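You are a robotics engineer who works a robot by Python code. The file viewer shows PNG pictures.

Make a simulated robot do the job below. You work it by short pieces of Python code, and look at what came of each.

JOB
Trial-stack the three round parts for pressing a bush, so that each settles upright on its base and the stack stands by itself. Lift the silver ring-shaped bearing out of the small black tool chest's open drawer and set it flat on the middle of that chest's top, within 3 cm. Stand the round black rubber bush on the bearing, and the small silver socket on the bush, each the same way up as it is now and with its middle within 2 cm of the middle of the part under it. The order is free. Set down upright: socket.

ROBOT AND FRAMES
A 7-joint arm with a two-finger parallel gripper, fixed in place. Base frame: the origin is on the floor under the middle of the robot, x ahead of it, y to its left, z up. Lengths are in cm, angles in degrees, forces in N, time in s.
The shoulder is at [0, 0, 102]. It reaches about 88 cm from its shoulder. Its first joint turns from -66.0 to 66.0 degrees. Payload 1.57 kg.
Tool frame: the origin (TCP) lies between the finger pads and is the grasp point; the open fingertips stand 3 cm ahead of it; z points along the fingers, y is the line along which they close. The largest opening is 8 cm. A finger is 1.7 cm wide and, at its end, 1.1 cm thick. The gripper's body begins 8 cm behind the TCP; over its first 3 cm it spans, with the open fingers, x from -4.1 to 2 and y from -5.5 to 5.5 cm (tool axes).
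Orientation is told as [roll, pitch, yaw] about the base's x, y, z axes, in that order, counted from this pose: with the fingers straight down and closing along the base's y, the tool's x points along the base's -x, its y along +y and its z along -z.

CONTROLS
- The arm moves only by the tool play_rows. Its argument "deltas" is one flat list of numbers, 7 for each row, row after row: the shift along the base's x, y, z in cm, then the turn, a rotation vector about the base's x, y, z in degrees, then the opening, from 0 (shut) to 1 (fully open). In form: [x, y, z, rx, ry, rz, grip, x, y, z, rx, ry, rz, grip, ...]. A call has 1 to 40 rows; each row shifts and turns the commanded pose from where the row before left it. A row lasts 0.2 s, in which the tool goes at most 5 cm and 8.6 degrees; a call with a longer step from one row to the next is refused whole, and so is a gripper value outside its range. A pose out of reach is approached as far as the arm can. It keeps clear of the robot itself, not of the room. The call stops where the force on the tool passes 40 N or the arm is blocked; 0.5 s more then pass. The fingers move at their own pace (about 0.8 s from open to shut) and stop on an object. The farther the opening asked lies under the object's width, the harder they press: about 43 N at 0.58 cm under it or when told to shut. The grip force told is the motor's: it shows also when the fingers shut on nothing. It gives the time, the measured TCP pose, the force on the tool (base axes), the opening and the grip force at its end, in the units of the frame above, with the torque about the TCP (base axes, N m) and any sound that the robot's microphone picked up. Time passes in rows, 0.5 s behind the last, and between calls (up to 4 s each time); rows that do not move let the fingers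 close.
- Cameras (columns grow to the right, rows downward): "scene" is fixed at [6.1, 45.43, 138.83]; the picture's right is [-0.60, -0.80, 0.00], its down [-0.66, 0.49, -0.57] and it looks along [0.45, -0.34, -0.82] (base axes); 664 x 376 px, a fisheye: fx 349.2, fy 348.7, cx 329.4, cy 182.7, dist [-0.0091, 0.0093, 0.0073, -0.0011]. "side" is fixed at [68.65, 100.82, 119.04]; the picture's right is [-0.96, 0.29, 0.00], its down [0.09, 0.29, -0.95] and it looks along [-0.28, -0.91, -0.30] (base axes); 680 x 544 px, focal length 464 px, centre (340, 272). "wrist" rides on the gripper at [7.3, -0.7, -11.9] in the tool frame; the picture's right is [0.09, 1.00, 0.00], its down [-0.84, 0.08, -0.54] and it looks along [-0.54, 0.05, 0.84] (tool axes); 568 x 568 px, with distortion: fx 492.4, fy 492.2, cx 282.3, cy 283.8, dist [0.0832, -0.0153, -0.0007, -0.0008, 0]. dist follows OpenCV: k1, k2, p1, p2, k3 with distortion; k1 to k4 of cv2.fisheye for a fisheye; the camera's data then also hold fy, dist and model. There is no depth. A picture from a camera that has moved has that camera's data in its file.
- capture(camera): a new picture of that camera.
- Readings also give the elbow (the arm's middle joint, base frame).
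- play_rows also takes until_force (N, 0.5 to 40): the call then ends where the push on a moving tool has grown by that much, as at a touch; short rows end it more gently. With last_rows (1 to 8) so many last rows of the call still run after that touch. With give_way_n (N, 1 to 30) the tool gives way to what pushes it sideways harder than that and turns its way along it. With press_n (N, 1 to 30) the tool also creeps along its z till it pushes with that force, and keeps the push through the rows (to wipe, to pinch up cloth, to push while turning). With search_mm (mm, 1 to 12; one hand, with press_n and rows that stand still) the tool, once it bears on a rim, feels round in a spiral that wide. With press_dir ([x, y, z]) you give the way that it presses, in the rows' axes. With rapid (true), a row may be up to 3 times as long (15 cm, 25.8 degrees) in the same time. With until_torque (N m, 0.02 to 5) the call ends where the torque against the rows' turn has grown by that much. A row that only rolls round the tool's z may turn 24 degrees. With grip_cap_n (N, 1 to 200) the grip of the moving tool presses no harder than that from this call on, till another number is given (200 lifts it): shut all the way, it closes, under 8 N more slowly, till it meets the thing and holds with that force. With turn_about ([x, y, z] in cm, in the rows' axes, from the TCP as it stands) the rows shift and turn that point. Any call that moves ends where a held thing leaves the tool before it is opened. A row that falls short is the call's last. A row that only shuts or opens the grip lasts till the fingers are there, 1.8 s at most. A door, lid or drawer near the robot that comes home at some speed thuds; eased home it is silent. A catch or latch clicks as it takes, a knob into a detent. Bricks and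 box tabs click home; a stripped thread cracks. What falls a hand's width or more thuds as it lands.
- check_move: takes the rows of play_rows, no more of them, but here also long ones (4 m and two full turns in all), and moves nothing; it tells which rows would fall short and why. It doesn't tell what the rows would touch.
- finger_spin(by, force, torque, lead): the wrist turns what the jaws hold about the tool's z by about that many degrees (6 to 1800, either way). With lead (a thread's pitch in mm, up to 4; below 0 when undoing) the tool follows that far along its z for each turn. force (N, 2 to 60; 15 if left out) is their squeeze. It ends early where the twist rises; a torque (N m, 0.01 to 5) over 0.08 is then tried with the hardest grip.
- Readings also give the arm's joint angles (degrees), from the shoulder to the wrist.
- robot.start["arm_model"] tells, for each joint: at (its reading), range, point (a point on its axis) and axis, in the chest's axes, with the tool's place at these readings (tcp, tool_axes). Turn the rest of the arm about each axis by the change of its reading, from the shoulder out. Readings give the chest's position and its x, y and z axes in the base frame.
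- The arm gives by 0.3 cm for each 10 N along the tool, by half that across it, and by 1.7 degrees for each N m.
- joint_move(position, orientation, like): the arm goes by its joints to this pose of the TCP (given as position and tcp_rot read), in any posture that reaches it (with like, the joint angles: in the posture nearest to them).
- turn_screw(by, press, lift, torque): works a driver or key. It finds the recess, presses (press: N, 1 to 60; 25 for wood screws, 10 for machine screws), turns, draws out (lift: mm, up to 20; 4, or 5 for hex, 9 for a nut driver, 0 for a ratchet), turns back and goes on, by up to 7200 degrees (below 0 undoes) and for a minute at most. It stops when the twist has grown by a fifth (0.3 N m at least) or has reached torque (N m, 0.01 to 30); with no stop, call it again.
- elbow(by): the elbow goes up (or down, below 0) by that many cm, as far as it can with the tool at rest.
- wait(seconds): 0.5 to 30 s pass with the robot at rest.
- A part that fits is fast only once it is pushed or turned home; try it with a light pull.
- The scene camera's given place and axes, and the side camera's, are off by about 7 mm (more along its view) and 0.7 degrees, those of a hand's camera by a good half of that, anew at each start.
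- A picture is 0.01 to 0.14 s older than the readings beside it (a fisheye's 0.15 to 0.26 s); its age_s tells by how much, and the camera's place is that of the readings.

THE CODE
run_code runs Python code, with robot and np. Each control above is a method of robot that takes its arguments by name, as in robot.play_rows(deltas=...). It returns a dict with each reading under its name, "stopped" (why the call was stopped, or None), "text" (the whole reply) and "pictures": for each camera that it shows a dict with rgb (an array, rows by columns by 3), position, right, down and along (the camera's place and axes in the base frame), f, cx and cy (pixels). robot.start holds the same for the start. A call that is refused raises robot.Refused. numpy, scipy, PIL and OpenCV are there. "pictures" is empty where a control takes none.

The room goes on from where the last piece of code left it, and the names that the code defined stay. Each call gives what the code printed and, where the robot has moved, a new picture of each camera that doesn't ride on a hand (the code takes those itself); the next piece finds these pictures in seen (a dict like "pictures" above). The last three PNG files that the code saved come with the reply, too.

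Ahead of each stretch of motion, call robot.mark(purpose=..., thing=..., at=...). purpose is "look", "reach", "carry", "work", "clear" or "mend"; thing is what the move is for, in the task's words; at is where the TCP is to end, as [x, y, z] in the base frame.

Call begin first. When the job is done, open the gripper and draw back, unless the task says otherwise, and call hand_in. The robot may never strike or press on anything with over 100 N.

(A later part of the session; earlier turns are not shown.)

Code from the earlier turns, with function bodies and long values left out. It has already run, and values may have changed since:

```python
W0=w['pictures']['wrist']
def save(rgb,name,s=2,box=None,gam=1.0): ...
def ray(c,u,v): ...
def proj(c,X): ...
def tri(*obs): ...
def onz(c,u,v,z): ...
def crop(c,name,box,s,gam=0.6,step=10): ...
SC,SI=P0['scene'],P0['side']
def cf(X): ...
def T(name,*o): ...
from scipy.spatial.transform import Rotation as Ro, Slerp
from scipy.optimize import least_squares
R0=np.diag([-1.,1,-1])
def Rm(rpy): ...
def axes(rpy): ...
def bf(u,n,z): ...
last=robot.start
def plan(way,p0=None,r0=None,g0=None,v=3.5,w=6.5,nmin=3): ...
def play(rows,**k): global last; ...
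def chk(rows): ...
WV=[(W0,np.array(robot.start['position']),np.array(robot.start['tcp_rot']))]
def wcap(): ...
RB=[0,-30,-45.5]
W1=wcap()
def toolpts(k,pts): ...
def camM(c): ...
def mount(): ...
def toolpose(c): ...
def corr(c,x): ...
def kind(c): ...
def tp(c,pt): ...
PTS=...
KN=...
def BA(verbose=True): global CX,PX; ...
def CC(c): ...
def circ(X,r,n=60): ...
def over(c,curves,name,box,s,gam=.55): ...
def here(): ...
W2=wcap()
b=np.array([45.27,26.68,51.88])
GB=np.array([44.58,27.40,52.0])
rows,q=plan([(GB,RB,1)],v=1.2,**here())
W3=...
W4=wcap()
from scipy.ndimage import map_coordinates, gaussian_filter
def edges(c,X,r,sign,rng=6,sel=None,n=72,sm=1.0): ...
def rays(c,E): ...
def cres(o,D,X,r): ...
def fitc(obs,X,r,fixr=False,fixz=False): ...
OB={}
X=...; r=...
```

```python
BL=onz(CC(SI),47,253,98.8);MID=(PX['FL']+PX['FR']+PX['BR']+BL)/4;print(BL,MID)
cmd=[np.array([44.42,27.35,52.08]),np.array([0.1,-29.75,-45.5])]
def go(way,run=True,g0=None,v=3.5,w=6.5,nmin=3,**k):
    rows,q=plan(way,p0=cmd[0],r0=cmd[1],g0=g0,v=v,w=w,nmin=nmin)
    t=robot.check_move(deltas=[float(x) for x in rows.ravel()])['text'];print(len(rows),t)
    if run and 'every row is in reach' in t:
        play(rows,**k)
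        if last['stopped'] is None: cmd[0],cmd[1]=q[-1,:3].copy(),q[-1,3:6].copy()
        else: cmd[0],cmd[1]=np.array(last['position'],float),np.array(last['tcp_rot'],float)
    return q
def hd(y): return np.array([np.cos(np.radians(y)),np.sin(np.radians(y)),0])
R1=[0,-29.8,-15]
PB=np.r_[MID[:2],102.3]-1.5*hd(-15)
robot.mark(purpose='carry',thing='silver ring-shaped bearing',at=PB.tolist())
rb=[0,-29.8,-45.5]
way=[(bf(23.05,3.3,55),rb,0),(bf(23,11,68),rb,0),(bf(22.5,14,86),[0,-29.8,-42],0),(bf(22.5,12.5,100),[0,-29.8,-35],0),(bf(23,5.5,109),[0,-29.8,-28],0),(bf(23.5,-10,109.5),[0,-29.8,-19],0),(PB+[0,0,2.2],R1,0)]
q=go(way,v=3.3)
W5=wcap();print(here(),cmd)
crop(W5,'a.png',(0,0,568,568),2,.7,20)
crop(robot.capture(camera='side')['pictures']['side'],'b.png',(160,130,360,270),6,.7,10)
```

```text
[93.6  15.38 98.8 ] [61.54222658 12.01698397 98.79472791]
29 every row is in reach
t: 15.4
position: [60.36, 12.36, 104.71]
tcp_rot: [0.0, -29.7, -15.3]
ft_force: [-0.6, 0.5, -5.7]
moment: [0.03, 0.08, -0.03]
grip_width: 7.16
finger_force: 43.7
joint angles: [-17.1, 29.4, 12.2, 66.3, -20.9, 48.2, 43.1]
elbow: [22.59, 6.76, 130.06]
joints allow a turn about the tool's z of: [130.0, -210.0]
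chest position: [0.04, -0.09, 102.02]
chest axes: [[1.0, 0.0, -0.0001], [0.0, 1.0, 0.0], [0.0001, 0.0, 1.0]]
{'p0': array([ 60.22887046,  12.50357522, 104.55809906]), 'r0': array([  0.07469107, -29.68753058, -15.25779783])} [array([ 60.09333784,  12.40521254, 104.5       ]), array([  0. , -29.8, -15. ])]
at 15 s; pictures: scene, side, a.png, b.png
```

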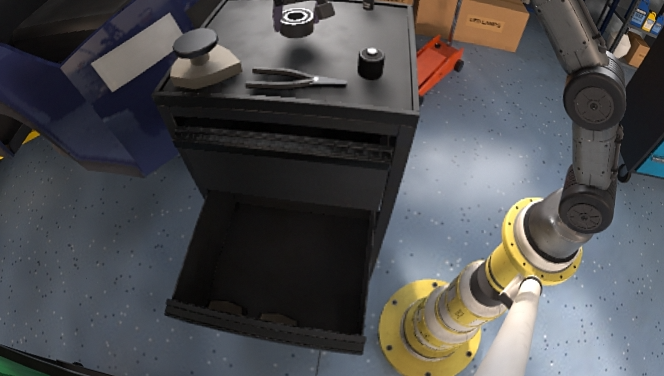

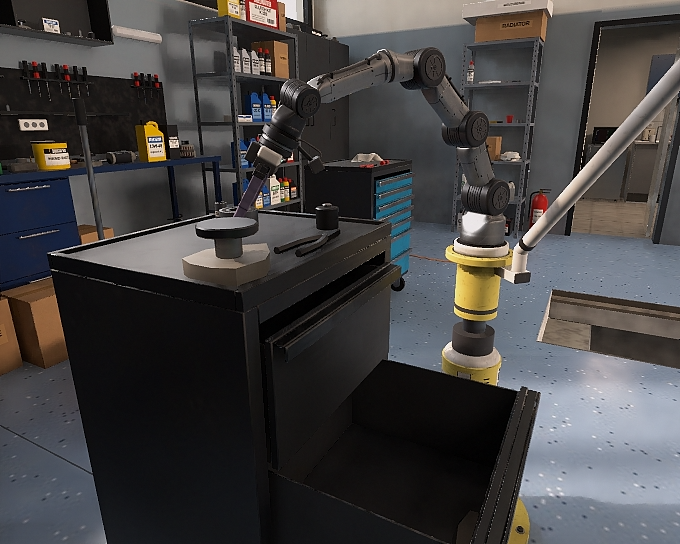

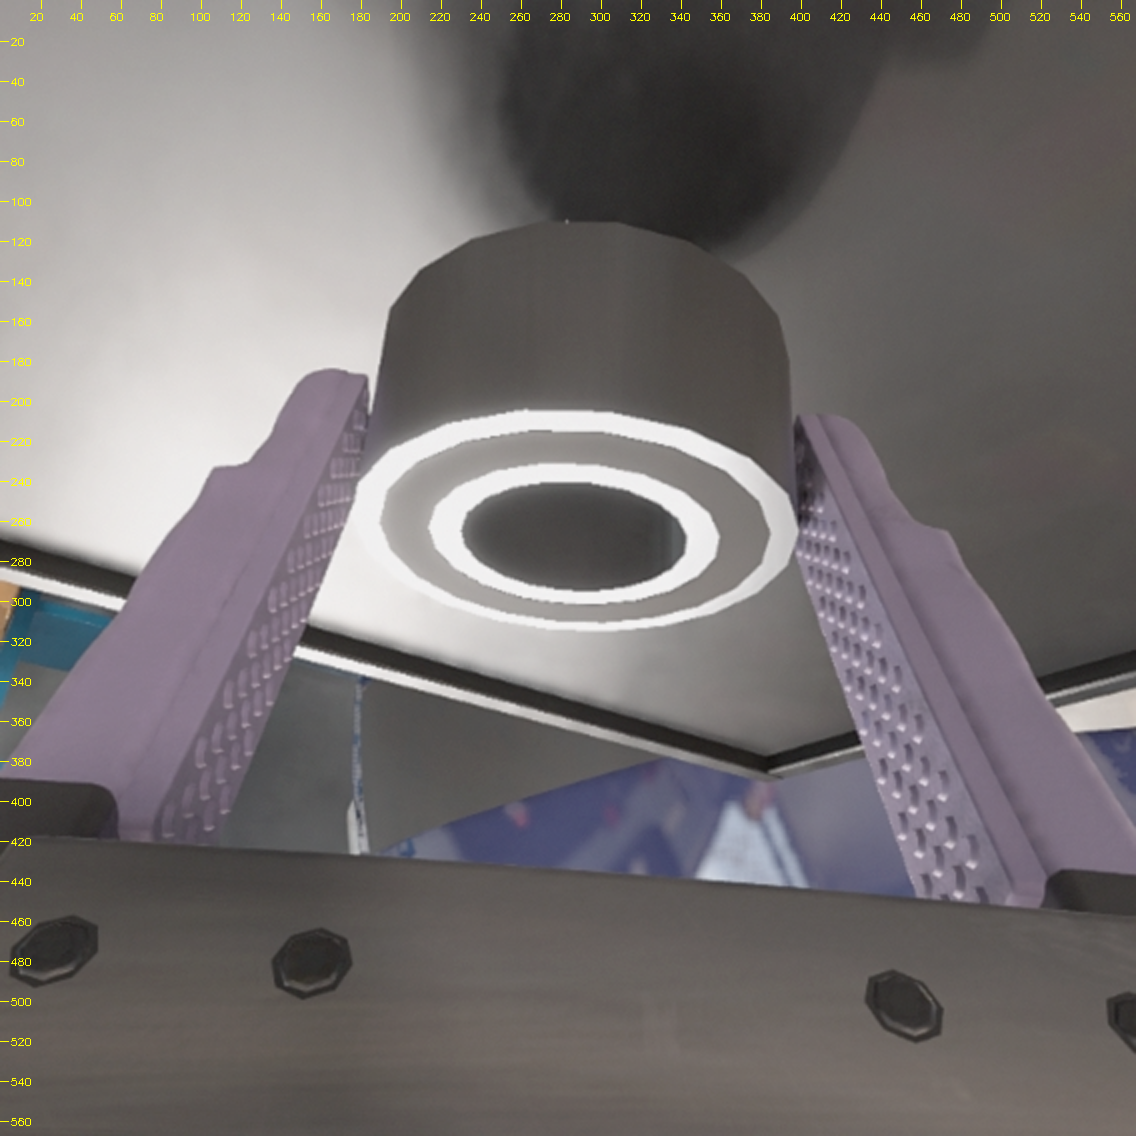

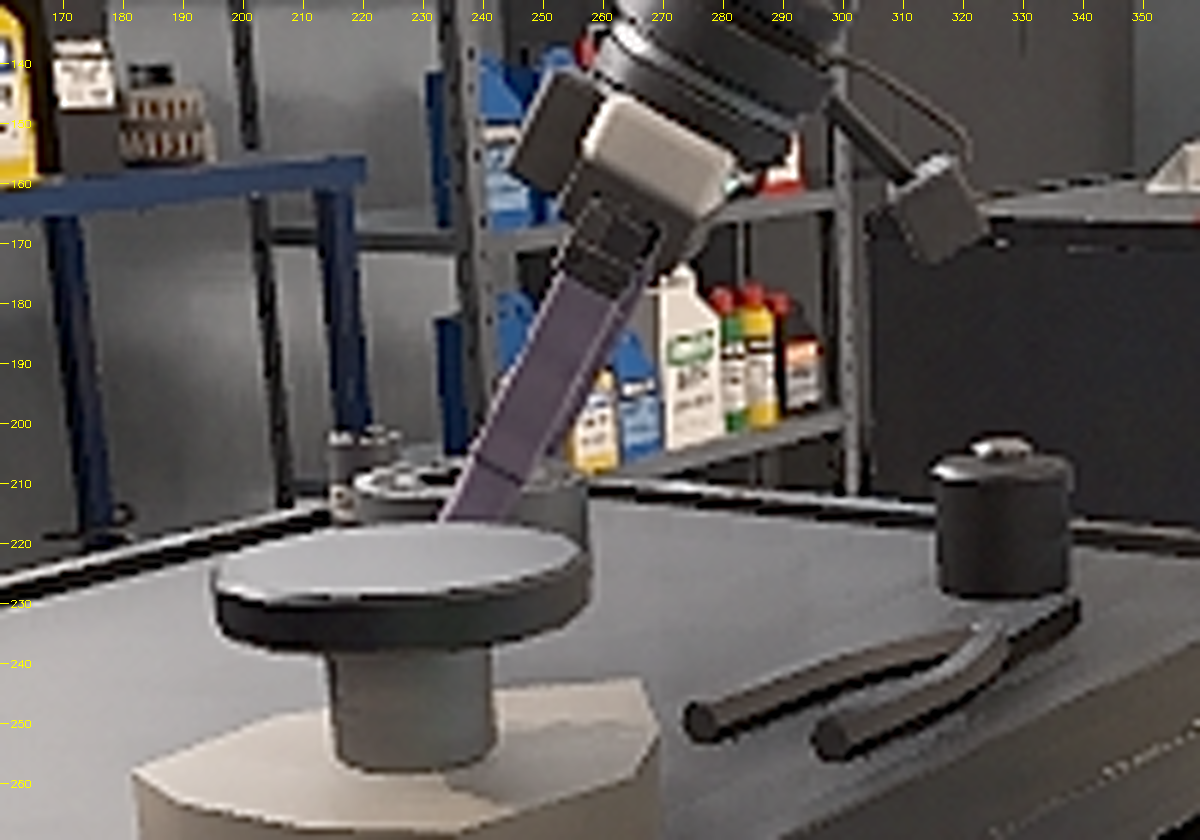

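```python
S5=dict(seen)
print(tri((CC(SI),47,253),(CC(W5),387,389)))
robot.mark(purpose='carry',thing='silver ring-shaped bearing',at=PB.tolist())
rows=[[0,0,-d,0,0,0,0] for d in [.5,.5,.4,.3]+[.2]*9]
play(rows,until_force=4)
W6=wcap();print(here())
crop(W6,'a.png',(100,30,480,380),2,.7,20)
```

```text
(array([93.58, 15.43, 98.79]), [0.02, 0.02])
t: 17.9
position: [60.2, 12.34, 102.26]
tcp_rot: [0.1, -29.9, -15.5]
ft_force: [-0.4, 0.7, -4.9]
moment: [0.01, 0.05, 0.02]
grip_width: 7.16
finger_force: 43.1
joint angles: [-17.1, 29.3, 14.3, 68.3, -22.3, 44.6, 45.2]
elbow: [22.74, 7.06, 129.32]
joints allow a turn about the tool's z of: [130.0, -210.0]
chest position: [0.04, -0.09, 102.02]
chest axes: [[1.0, 0.0, -0.0001], [0.0, 1.0, 0.0], [0.0001, 0.0, 1.0]]
stopped in row 10: the force on the tool changed by as much as was asked; the commanded pose now lies on the row's line, as far along as the tool got
{'p0': array([ 60.14549092,  12.33051329, 102.23949775]), 'r0': array([  0.18803648, -29.82614099, -15.47330753])}
at 18 s; pictures: scene, side, a.png
```

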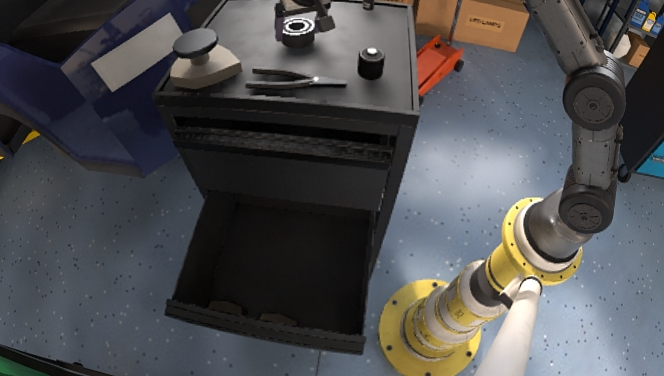

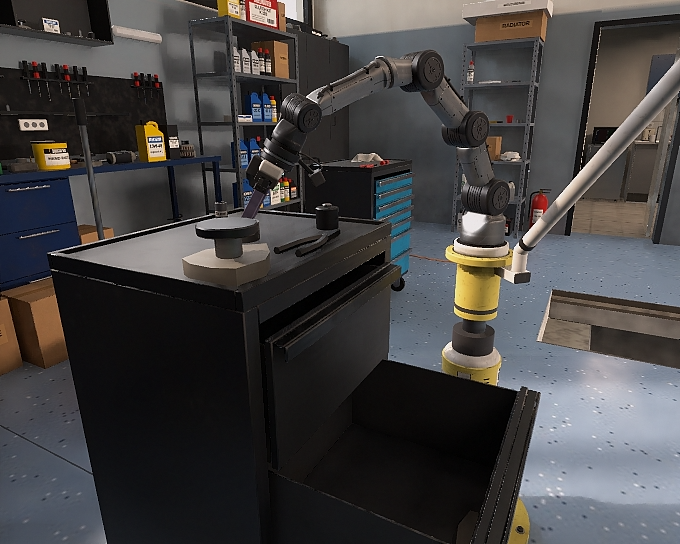

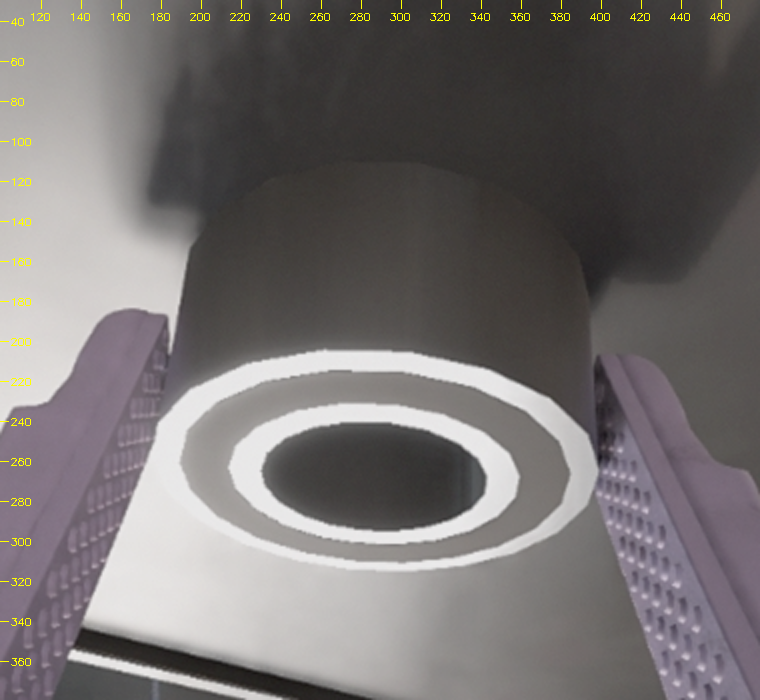

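```python
cmd=[np.array([60.15,12.38,102.25]),np.array([0.05,-29.8,-15.2])]
robot.mark(purpose='clear',thing='silver ring-shaped bearing',at=[57.5,13,108])
play([[0,0,-.1,0,0,0,0],[0,0,0,0,0,0,1]]);cmd[0][2]-=.1
R2=[0,-30,10]
GU=np.r_[PX['bushtop'][:2],102.1]-.7*hd(10)
robot.mark(purpose='reach',thing='round black rubber bush',at=GU.tolist())
if last['grip_width']>7.8:
    go([(np.array([58.3,12.85,106.3]),R1,1),(np.array([51,11.2,111.5]),[0,-30,-5],1),(GU-8*axes(R2)[:,2],R2,.85)],g0=1,v=2.6)
W7=wcap();print(here(),cmd)
crop(W7,'a.png',(0,0,568,568),2,.7,20)
```

```text
t: 18.7
position: [60.16, 12.36, 102.23]
tcp_rot: [0.1, -29.9, -15.5]
ft_force: [0.3, 0.8, 0.0]
moment: [-0.01, 0.01, 0.01]
grip_width: 8.01
finger_force: 0.0
joint angles: [-17.1, 29.2, 14.4, 68.4, -22.4, 44.4, 45.3]
elbow: [22.74, 7.06, 129.32]
joints allow a turn about the tool's z of: [130.0, -210.0]
chest position: [0.03, -0.09, 102.02]
chest axes: [[1.0, 0.0, 0.0], [0.0, 1.0, 0.0], [0.0, 0.0, 1.0]]
13 every row is in reach
t: 21.8
position: [38.49, 7.08, 109.06]
tcp_rot: [0.0, -30.0, 10.2]
ft_force: [-1.0, -0.8, 1.2]
moment: [0.02, 0.02, 0.01]
grip_width: 6.81
finger_force: 0.0
joint angles: [-10.5, -13.2, 19.6, 109.0, -0.4, 34.6, 0.7]
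elbow: [0.39, -0.1, 138.01]
joints allow a turn about the tool's z of: [170.0, -170.0]
chest position: [0.03, -0.09, 102.02]
chest axes: [[1.0, 0.0, 0.0], [0.0, 1.0, 0.0], [0.0, 0.0, 1.0]]
{'p0': array([ 38.61559487,   7.08875001, 109.01175452]), 'r0': array([  0.06898461, -30.05032733,  10.00298587])} [array([ 38.49862801,   7.1349768 , 109.02820323]), array([  0., -30.,  10.])]
at 22 s; pictures: scene, side, a.png
```

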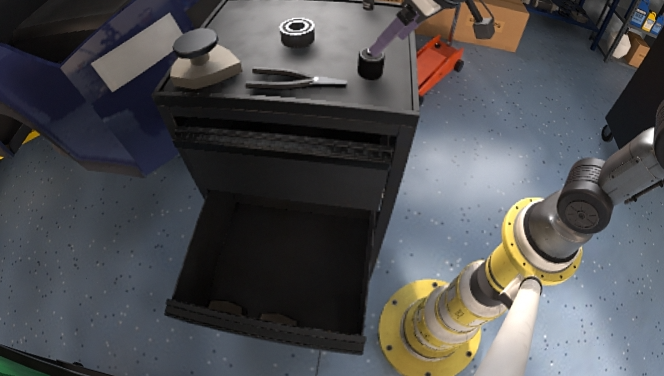

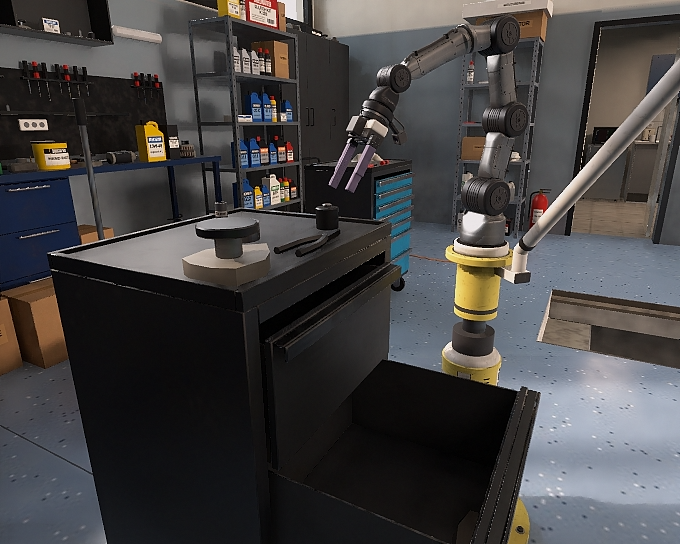

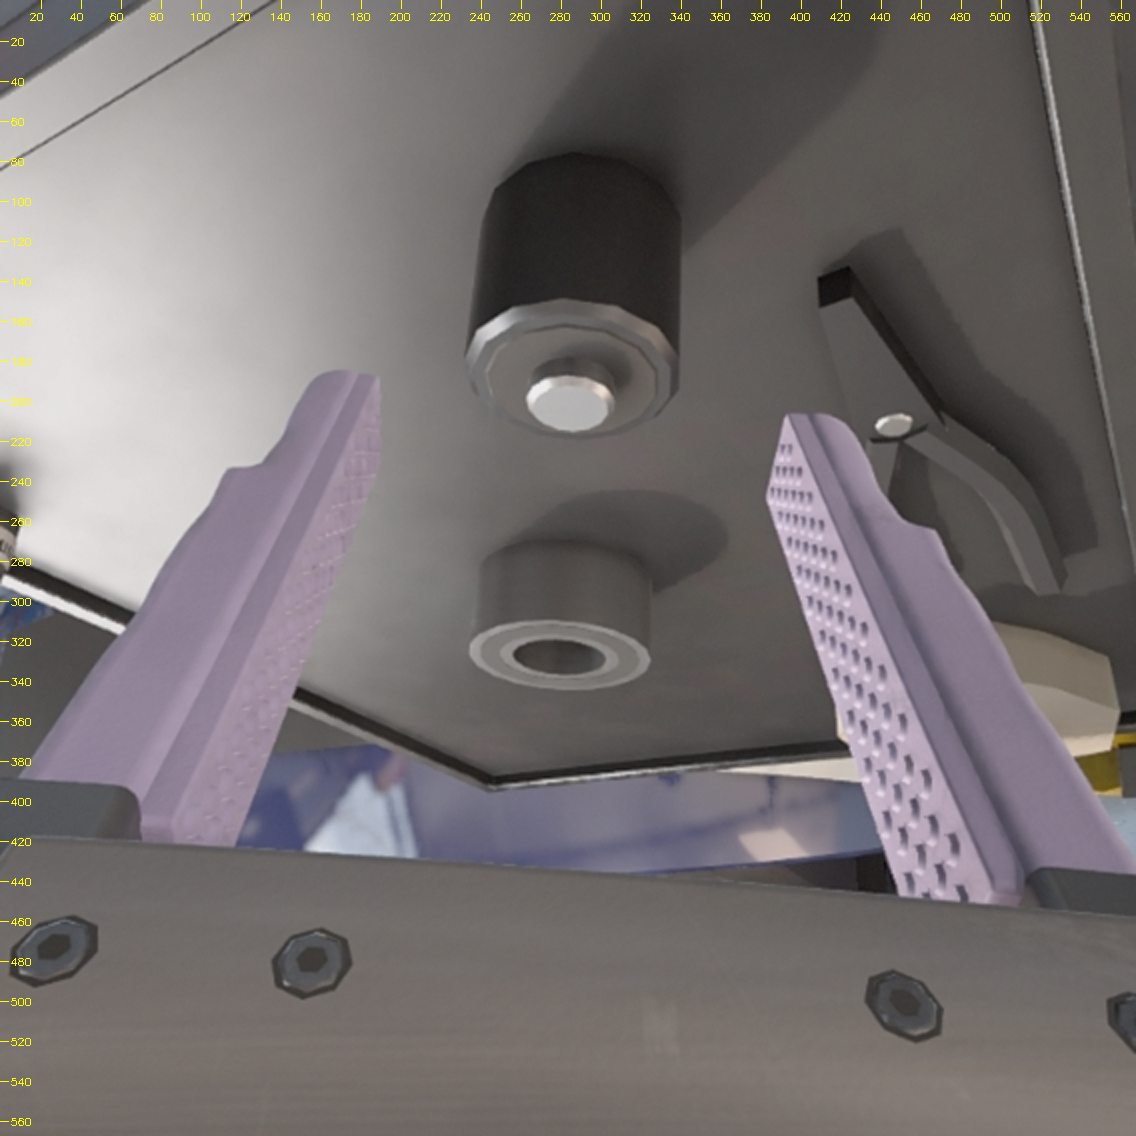

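```python
S7=dict(seen)
crop(S7['scene'],'a.png',(265,0,400,100),8,.7,10)
crop(S7['side'],'b.png',(300,110,420,260),7,.7,10)
crop(W7,'c.png',(220,60,470,360),4,.7,10)
print(tri((CC(SC),371.5,50.3),(CC(SI),326.5,203.5),(CC(W7),285,202)))
print(tri((CC(SI),326.5,203.5),(CC(W7),285,202)))
```

```text
(array([ 43.13,   7.91, 103.37]), [0.05, 0.05, 0.02])
(array([ 43.12,   7.88, 103.4 ]), [0.03, 0.03])
at 22 s; pictures: a.png, b.png, c.png
```

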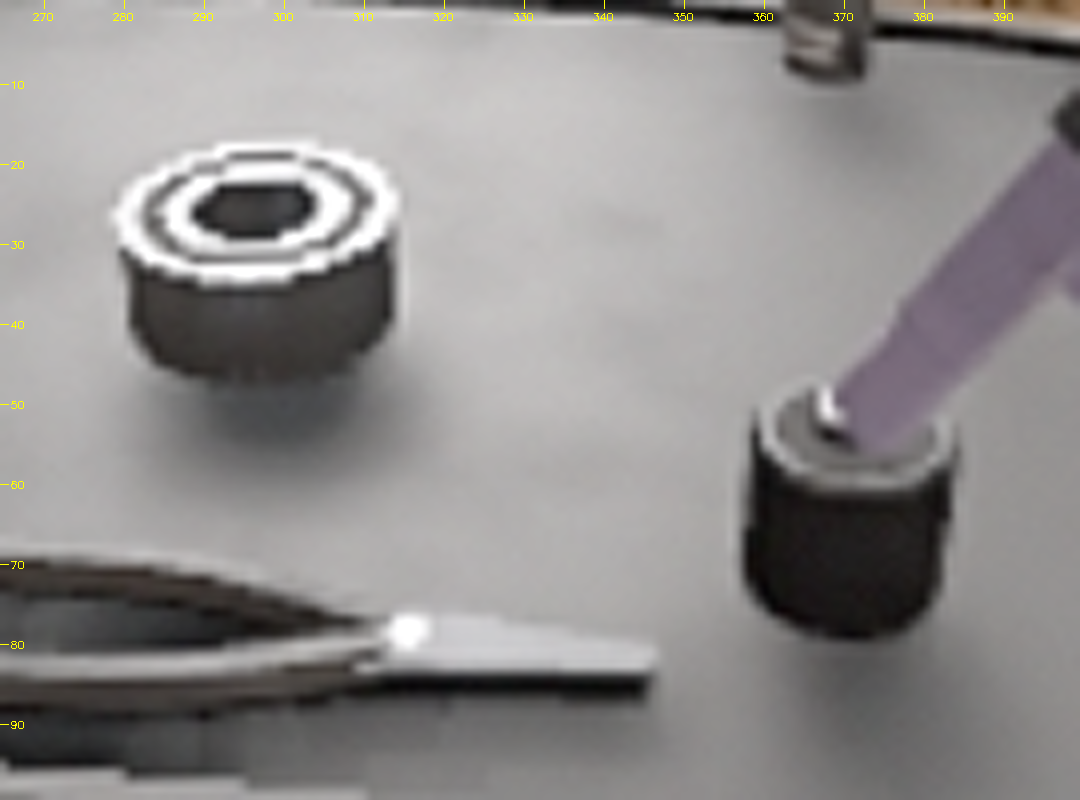

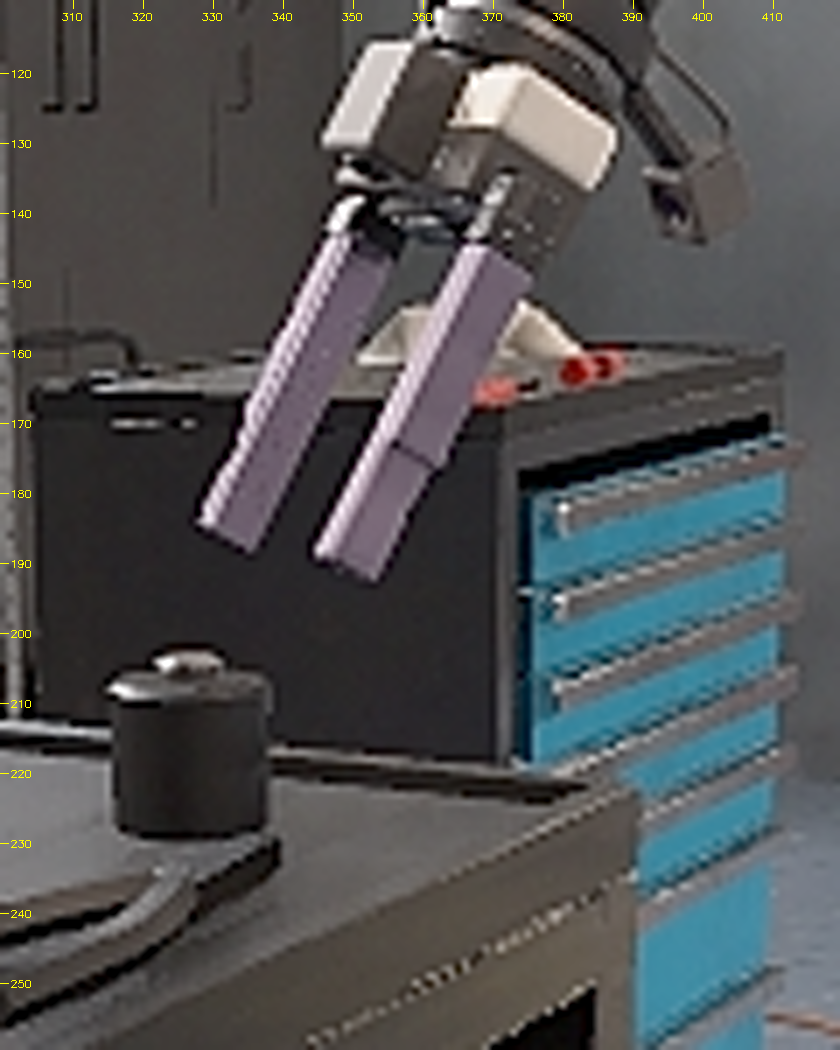

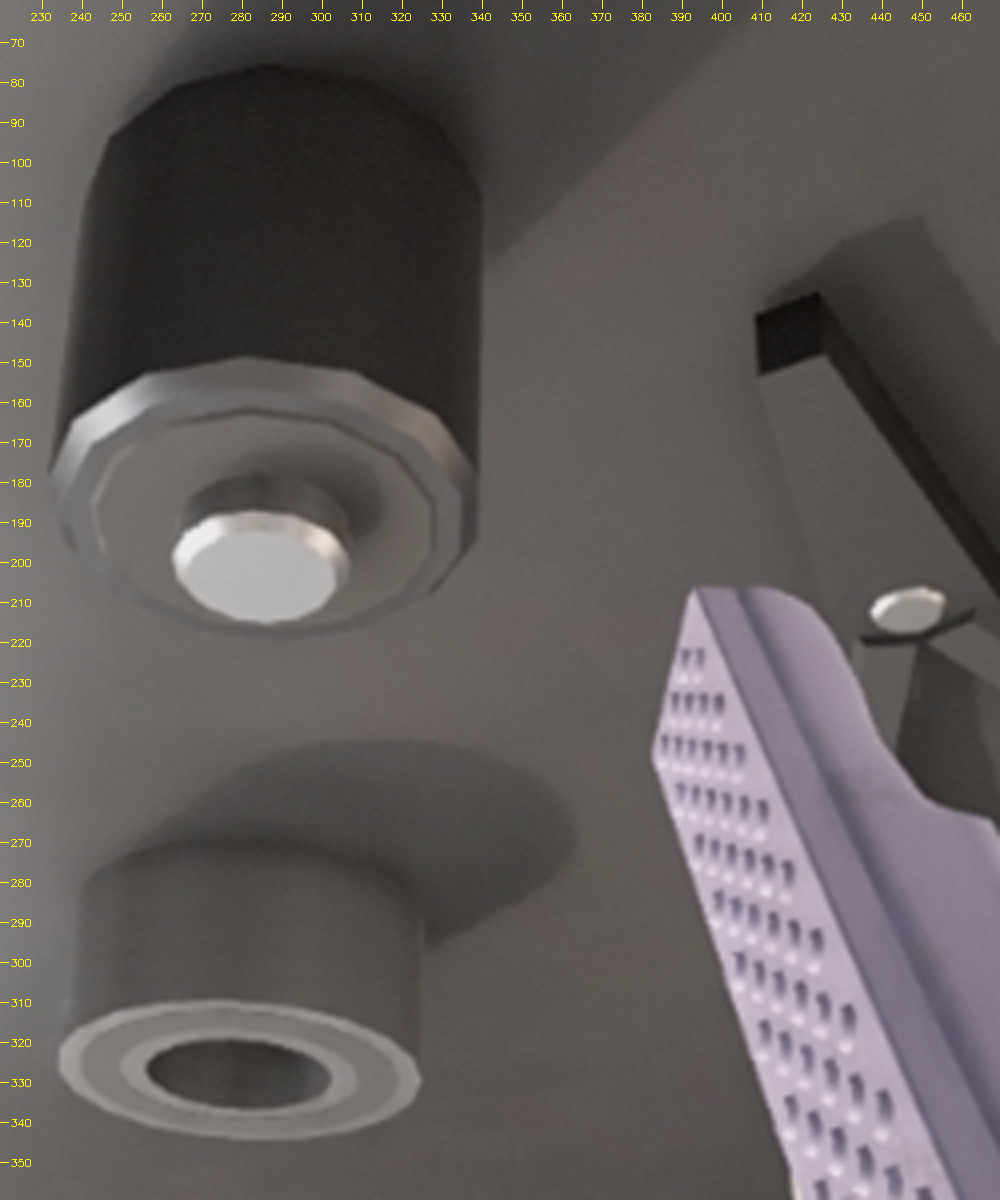

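```python
PTS['bushtop'].append((W7,285,203))
PTS['bear']=[(SC,299,230.3),(SI,344,470.0),(W0,260,157.8),(W1,282.3,145.7),(W2,289.5,203.5)]
PTS['bear2']=[(SC,296.5,25.5),(W7,279.3,328)]
PTS['rivet']=[(SC,315.5,78.3),(W7,446.5,212.5),(W0,128.5,350)]
PTS['BL']=[(SI,47,253),(W5,387,389),(W7,245,396)]
KN+=[(SI,W7,[0,-3.9,3],331.5,186.3),(SI,W7,[0,3.9,3],349.3,190.8)]
BA(False);print(CX.round(2),{k:PX[k].round(2) for k in ['bushtop','bear2','bear','BL','FR','FL','BR']})
GU=np.r_[PX['bushtop'][:2],102.1]-.7*hd(10)
robot.mark(purpose='reach',thing='round black rubber bush',at=GU.tolist())
go([(GU,R2,.8)],g0=.85,v=1.8)
W8=wcap()
if last['stopped'] is None: play([[0,0,0,0,0,0,0]],grip_cap_n=25)
W9=wcap();print(here(),cmd)
b=PX['bushtop']
over(W9,[circ(b,.78),circ(b-[0,0,1],2.25),circ(b-[0,0,5.2],2.25),circ(PX['bear2'],3.6)],'a.png',(120,60,460,440),3,.7)
crop(robot.capture(camera='side')['pictures']['side'],'b.png',(290,160,390,260),8,.7,10)
```

```text
[[ 0.39  0.23 -0.17 -0.49 -0.18  0.24]
 [ 0.16  0.18 -0.23 -0.07 -0.07  0.15]
 [-0.19  0.32 -0.43 -0.04 -0.14 -0.18]] {'bushtop': array([ 43.21,   7.87, 103.42]), 'bear2': array([ 61.41,  12.11, 101.63]), 'bear': array([45.27, 26.64, 51.87]), 'BL': array([93.69, 15.39, 98.85]), 'FR': array([29.37,  9.16, 98.91]), 'FL': array([64.88, 44.02, 98.77]), 'BR': array([ 58.51, -20.63,  98.79])}
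7 every row is in reach
t: 23.7
position: [42.58, 8.07, 101.95]
tcp_rot: [0.0, -30.0, 10.2]
ft_force: [0.0, 0.6, 0.4]
moment: [0.01, 0.01, -0.05]
grip_width: 6.49
finger_force: 0.1
joint angles: [-10.7, -5.0, 25.6, 107.3, -0.9, 22.0, 1.4]
elbow: [7.68, 1.55, 136.72]
joints allow a turn about the tool's z of: [170.0, -170.0]
chest position: [0.03, -0.09, 102.02]
chest axes: [[1.0, 0.0, 0.0], [0.0, 1.0, 0.0], [0.0, 0.0, 1.0]]
t: 24.9
position: [42.54, 8.06, 101.99]
tcp_rot: [0.0, -30.0, 10.2]
ft_force: [0.2, -0.3, 0.6]
mean force: [0.32, -0.46, 0.17]
moment: [-0.01, 0.03, 0.0]
grip_width: 4.74
finger_force: 23.8
joint angles: [-10.8, -5.1, 25.6, 107.4, -1.0, 22.0, 1.5]
elbow: [7.36, 1.43, 136.72]
joints allow a turn about the tool's z of: [170.0, -170.0]
chest position: [0.03, -0.09, 102.02]
chest axes: [[1.0, 0.0, 0.0], [0.0, 1.0, 0.0], [0.0, 0.0, 1.0]]
{'p0': array([ 42.61570484,   7.95414978, 102.06405134]), 'r0': array([-1.06540544e-02, -3.00283522e+01,  1.01696906e+01])} [array([ 42.52007207,   7.74950715, 102.1       ]), array([  0., -30.,  10.])]
at 25 s; pictures: scene, side, a.png, b.png
```

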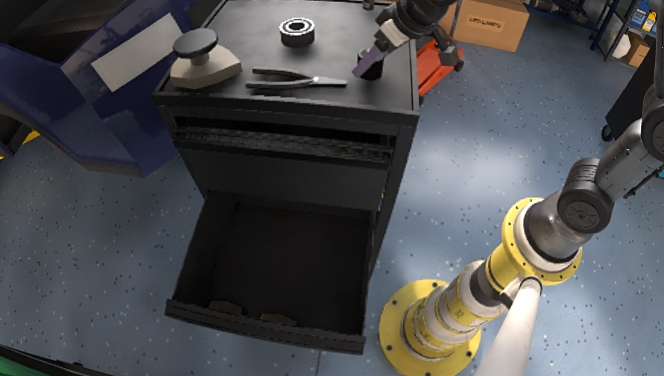

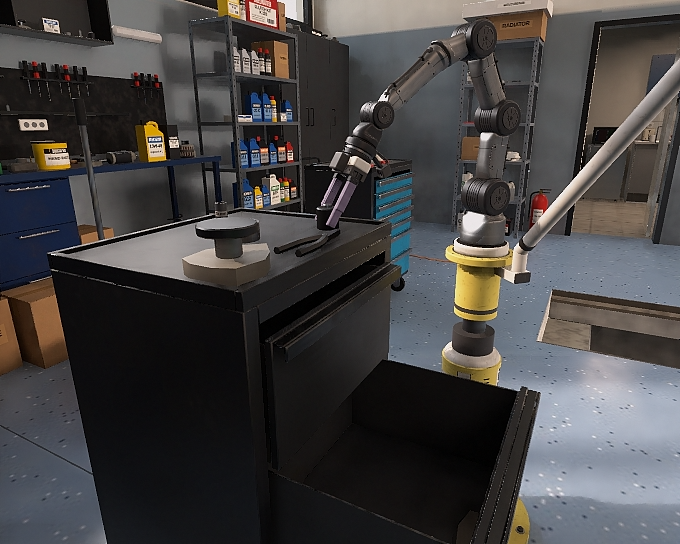

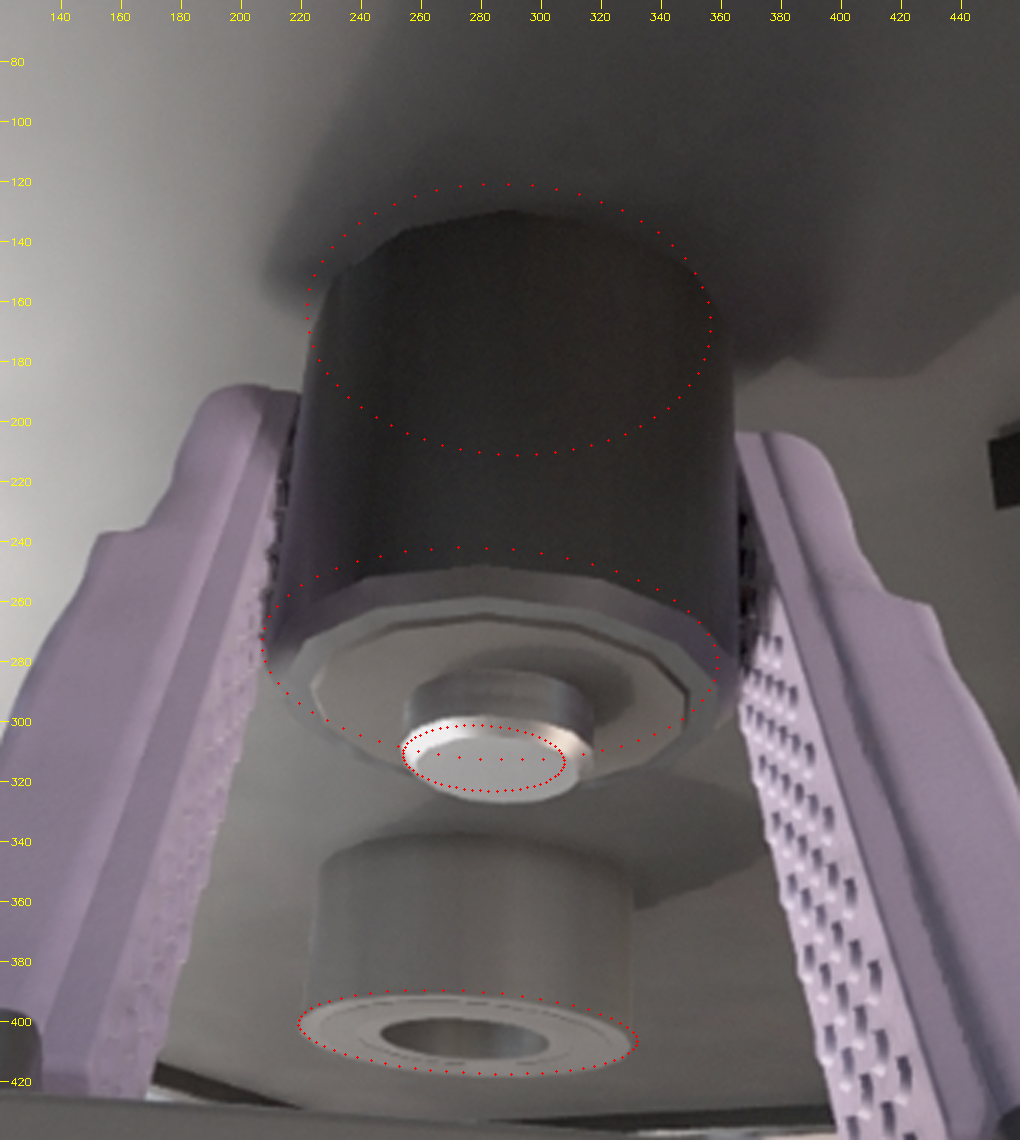

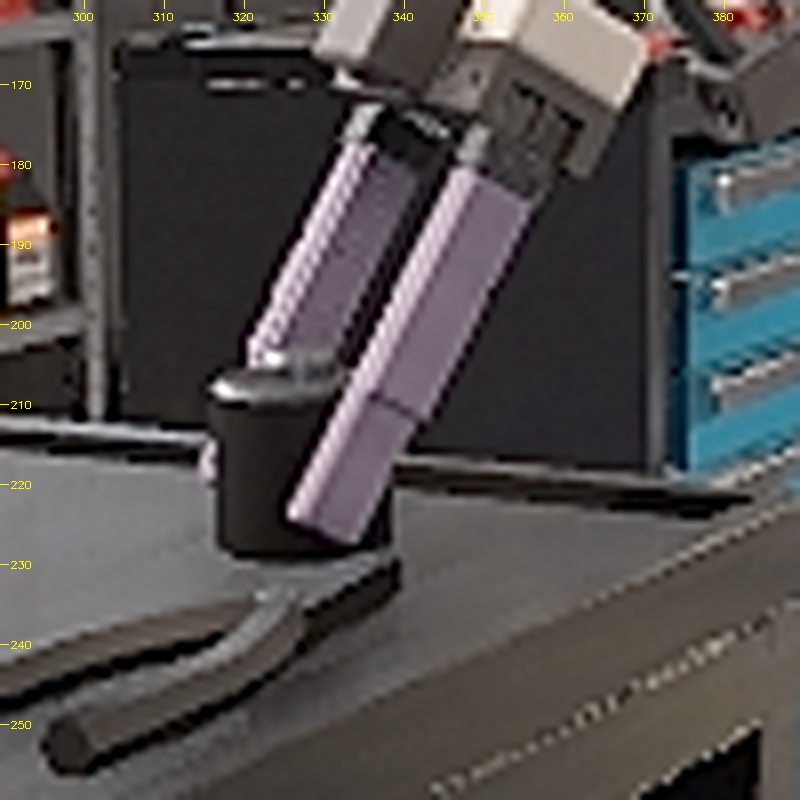

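```python
PU=np.r_[61.45,12.07,105.45]-.62*hd(10)
robot.mark(purpose='carry',thing='round black rubber bush',at=PU.tolist())
go([(GU+[.5,.1,3.5],R2,0),(np.array([50,9.5,109]),R2,0),(PU+[-1.8,-.4,3.2],R2,0),(PU+[0,0,1.1],R2,0)],v=2.5)
W10=wcap();print(here(),cmd)
p,A=toolpose(W10);ub=p+.62*hd(10)
over(W10,[circ(ub+[0,0,1.45],.78),circ(ub-[0,0,3.72],2.3),circ(PX['bear2'],3.55),circ(PX['bear2'],1.8)],'a.png',(130,0,450,350),3,.7)
crop(robot.capture(camera='side')['pictures']['side'],'b.png',(190,150,290,250),8,.7,10)
crop(robot.capture(camera='scene')['pictures']['scene'],'c.png',(260,0,340,60),10,.7,10)
```

```text
12 every row is in reach
t: 27.8
position: [60.71, 11.93, 106.22]
tcp_rot: [0.0, -30.1, 10.1]
ft_force: [-0.3, -0.6, -1.3]
moment: [-0.02, 0.04, 0.05]
grip_width: 4.74
finger_force: 23.8
joint angles: [-11.3, 26.5, 12.6, 67.7, -1.0, 43.1, 1.8]
elbow: [21.75, 4.17, 131.19]
joints allow a turn about the tool's z of: [170.0, -170.0]
chest position: [0.03, -0.09, 102.02]
chest axes: [[1.0, 0.0, 0.0], [0.0, 1.0, 0.0], [0.0, 0.0, 1.0]]
{'p0': array([ 60.67896707,  11.88777936, 106.22399125]), 'r0': array([ -0.04294016, -30.122747  ,  10.19109593])} [array([ 60.83941919,  11.96233813, 106.55      ]), array([  0., -30.,  10.])]
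at 28 s; pictures: scene, side, a.png, b.png, c.png
```

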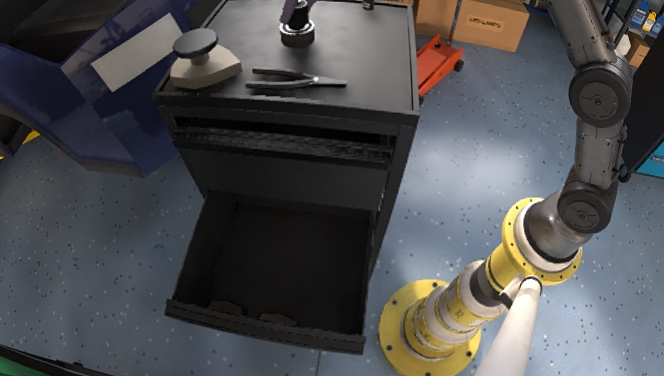

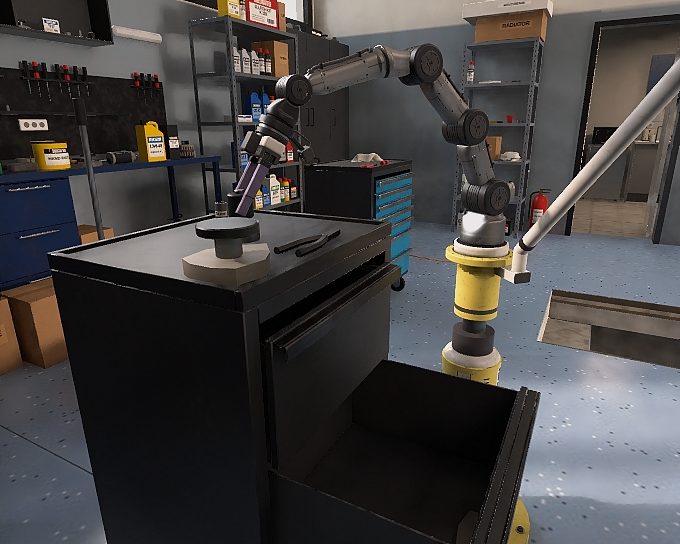

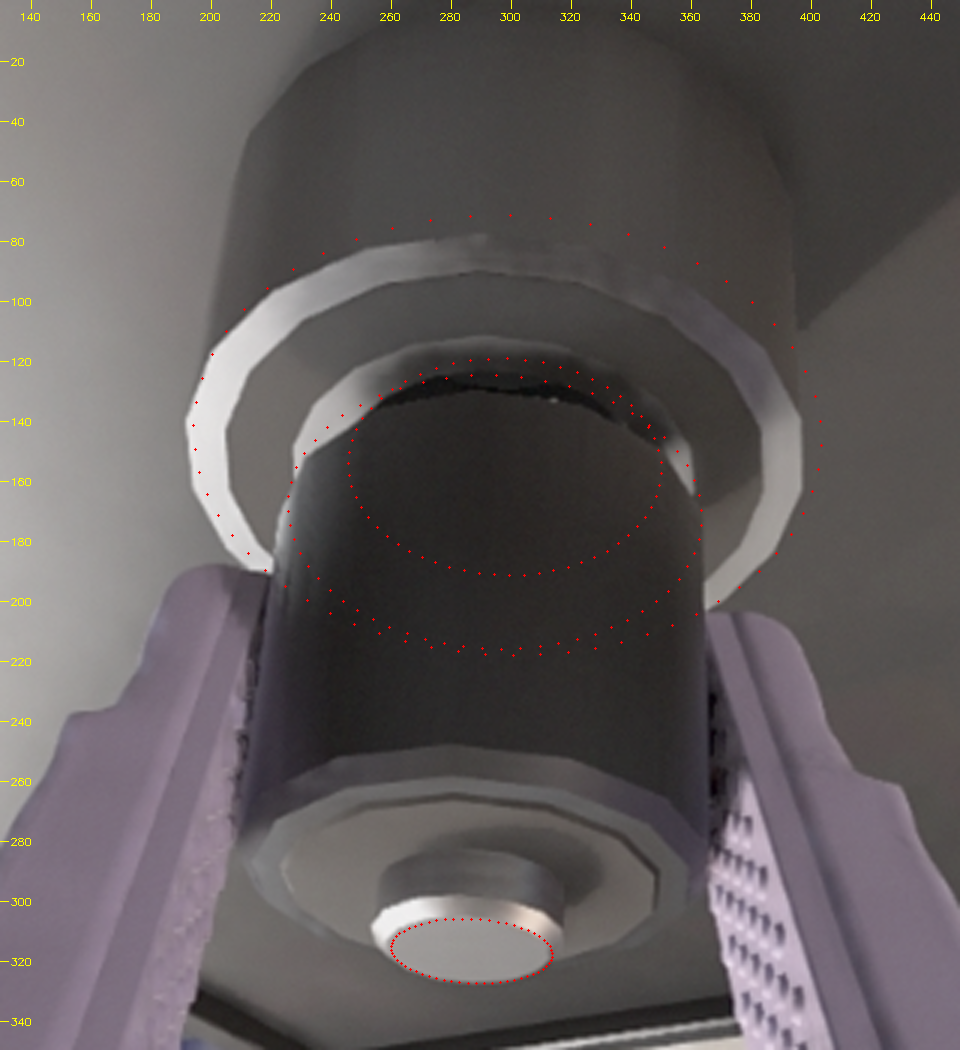

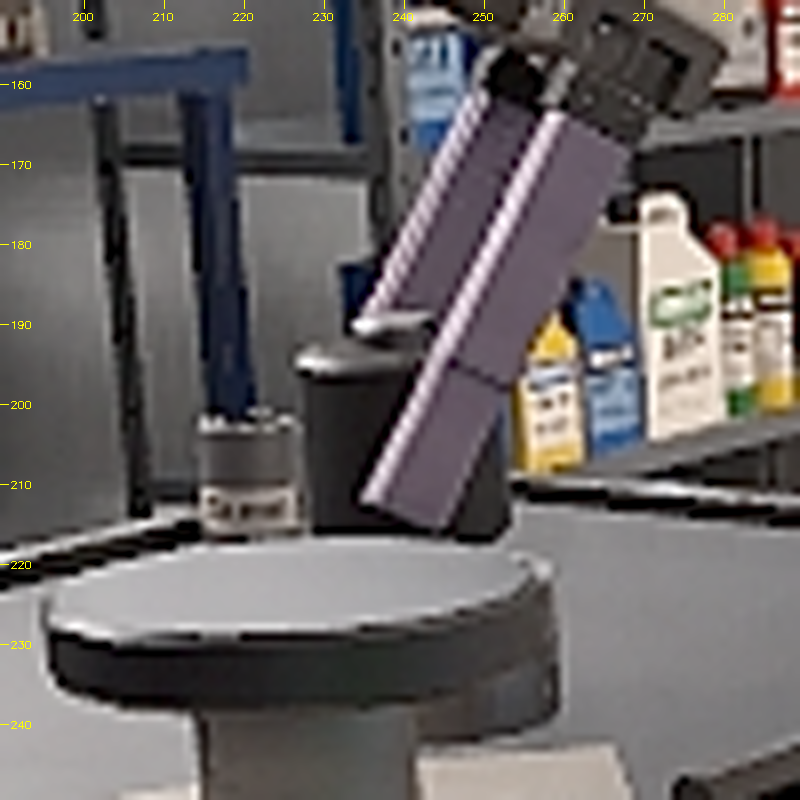

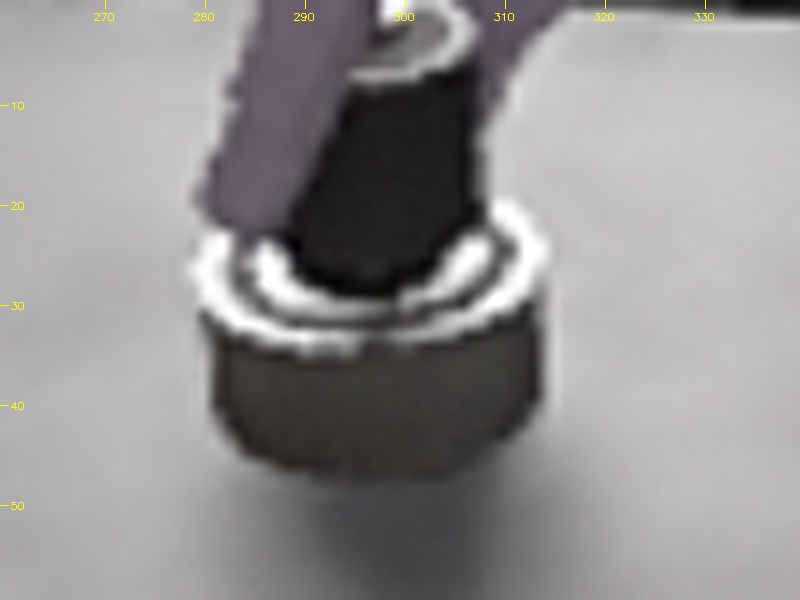

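```python
robot.mark(purpose='carry',thing='round black rubber bush',at=[60.92,11.93,105.45])
rows=[[.12,.01,-.2,0,0,0,0],[.1,.01,-.2,0,0,0,0]]+[[0,0,-.12,0,0,0,0]]*11
play(rows,until_force=3)
W11=wcap();print(here(),cmd)
crop(W11,'a.png',(130,0,450,350),3,.6,20)
crop(robot.capture(camera='scene')['pictures']['scene'],'c.png',(260,0,390,60),10,.7,10)
```

```text
t: 30.5
position: [60.88, 11.96, 105.38]
tcp_rot: [0.1, -30.0, 10.0]
ft_force: [0.5, 0.2, -0.7]
moment: [0.0, 0.08, 0.02]
grip_width: 4.74
finger_force: 23.5
joint angles: [-11.4, 27.0, 13.1, 67.7, -1.0, 42.1, 1.9]
elbow: [22.37, 4.62, 130.82]
joints allow a turn about the tool's z of: [170.0, -170.0]
chest position: [0.03, -0.09, 102.02]
chest axes: [[1.0, 0.0, 0.0], [0.0, 1.0, 0.0], [0.0, 0.0, 1.0]]
stopped in row 11: the force on the tool changed by as much as was asked; the commanded pose now lies on the row's line, as far along as the tool got
{'p0': array([ 60.86612846,  11.91783074, 105.42990611]), 'r0': array([-6.52101758e-03, -3.00230256e+01,  1.00144624e+01])} [array([ 60.83941919,  11.96233813, 106.55      ]), array([  0., -30.,  10.])]
at 31 s; pictures: scene, side, a.png, c.png
```

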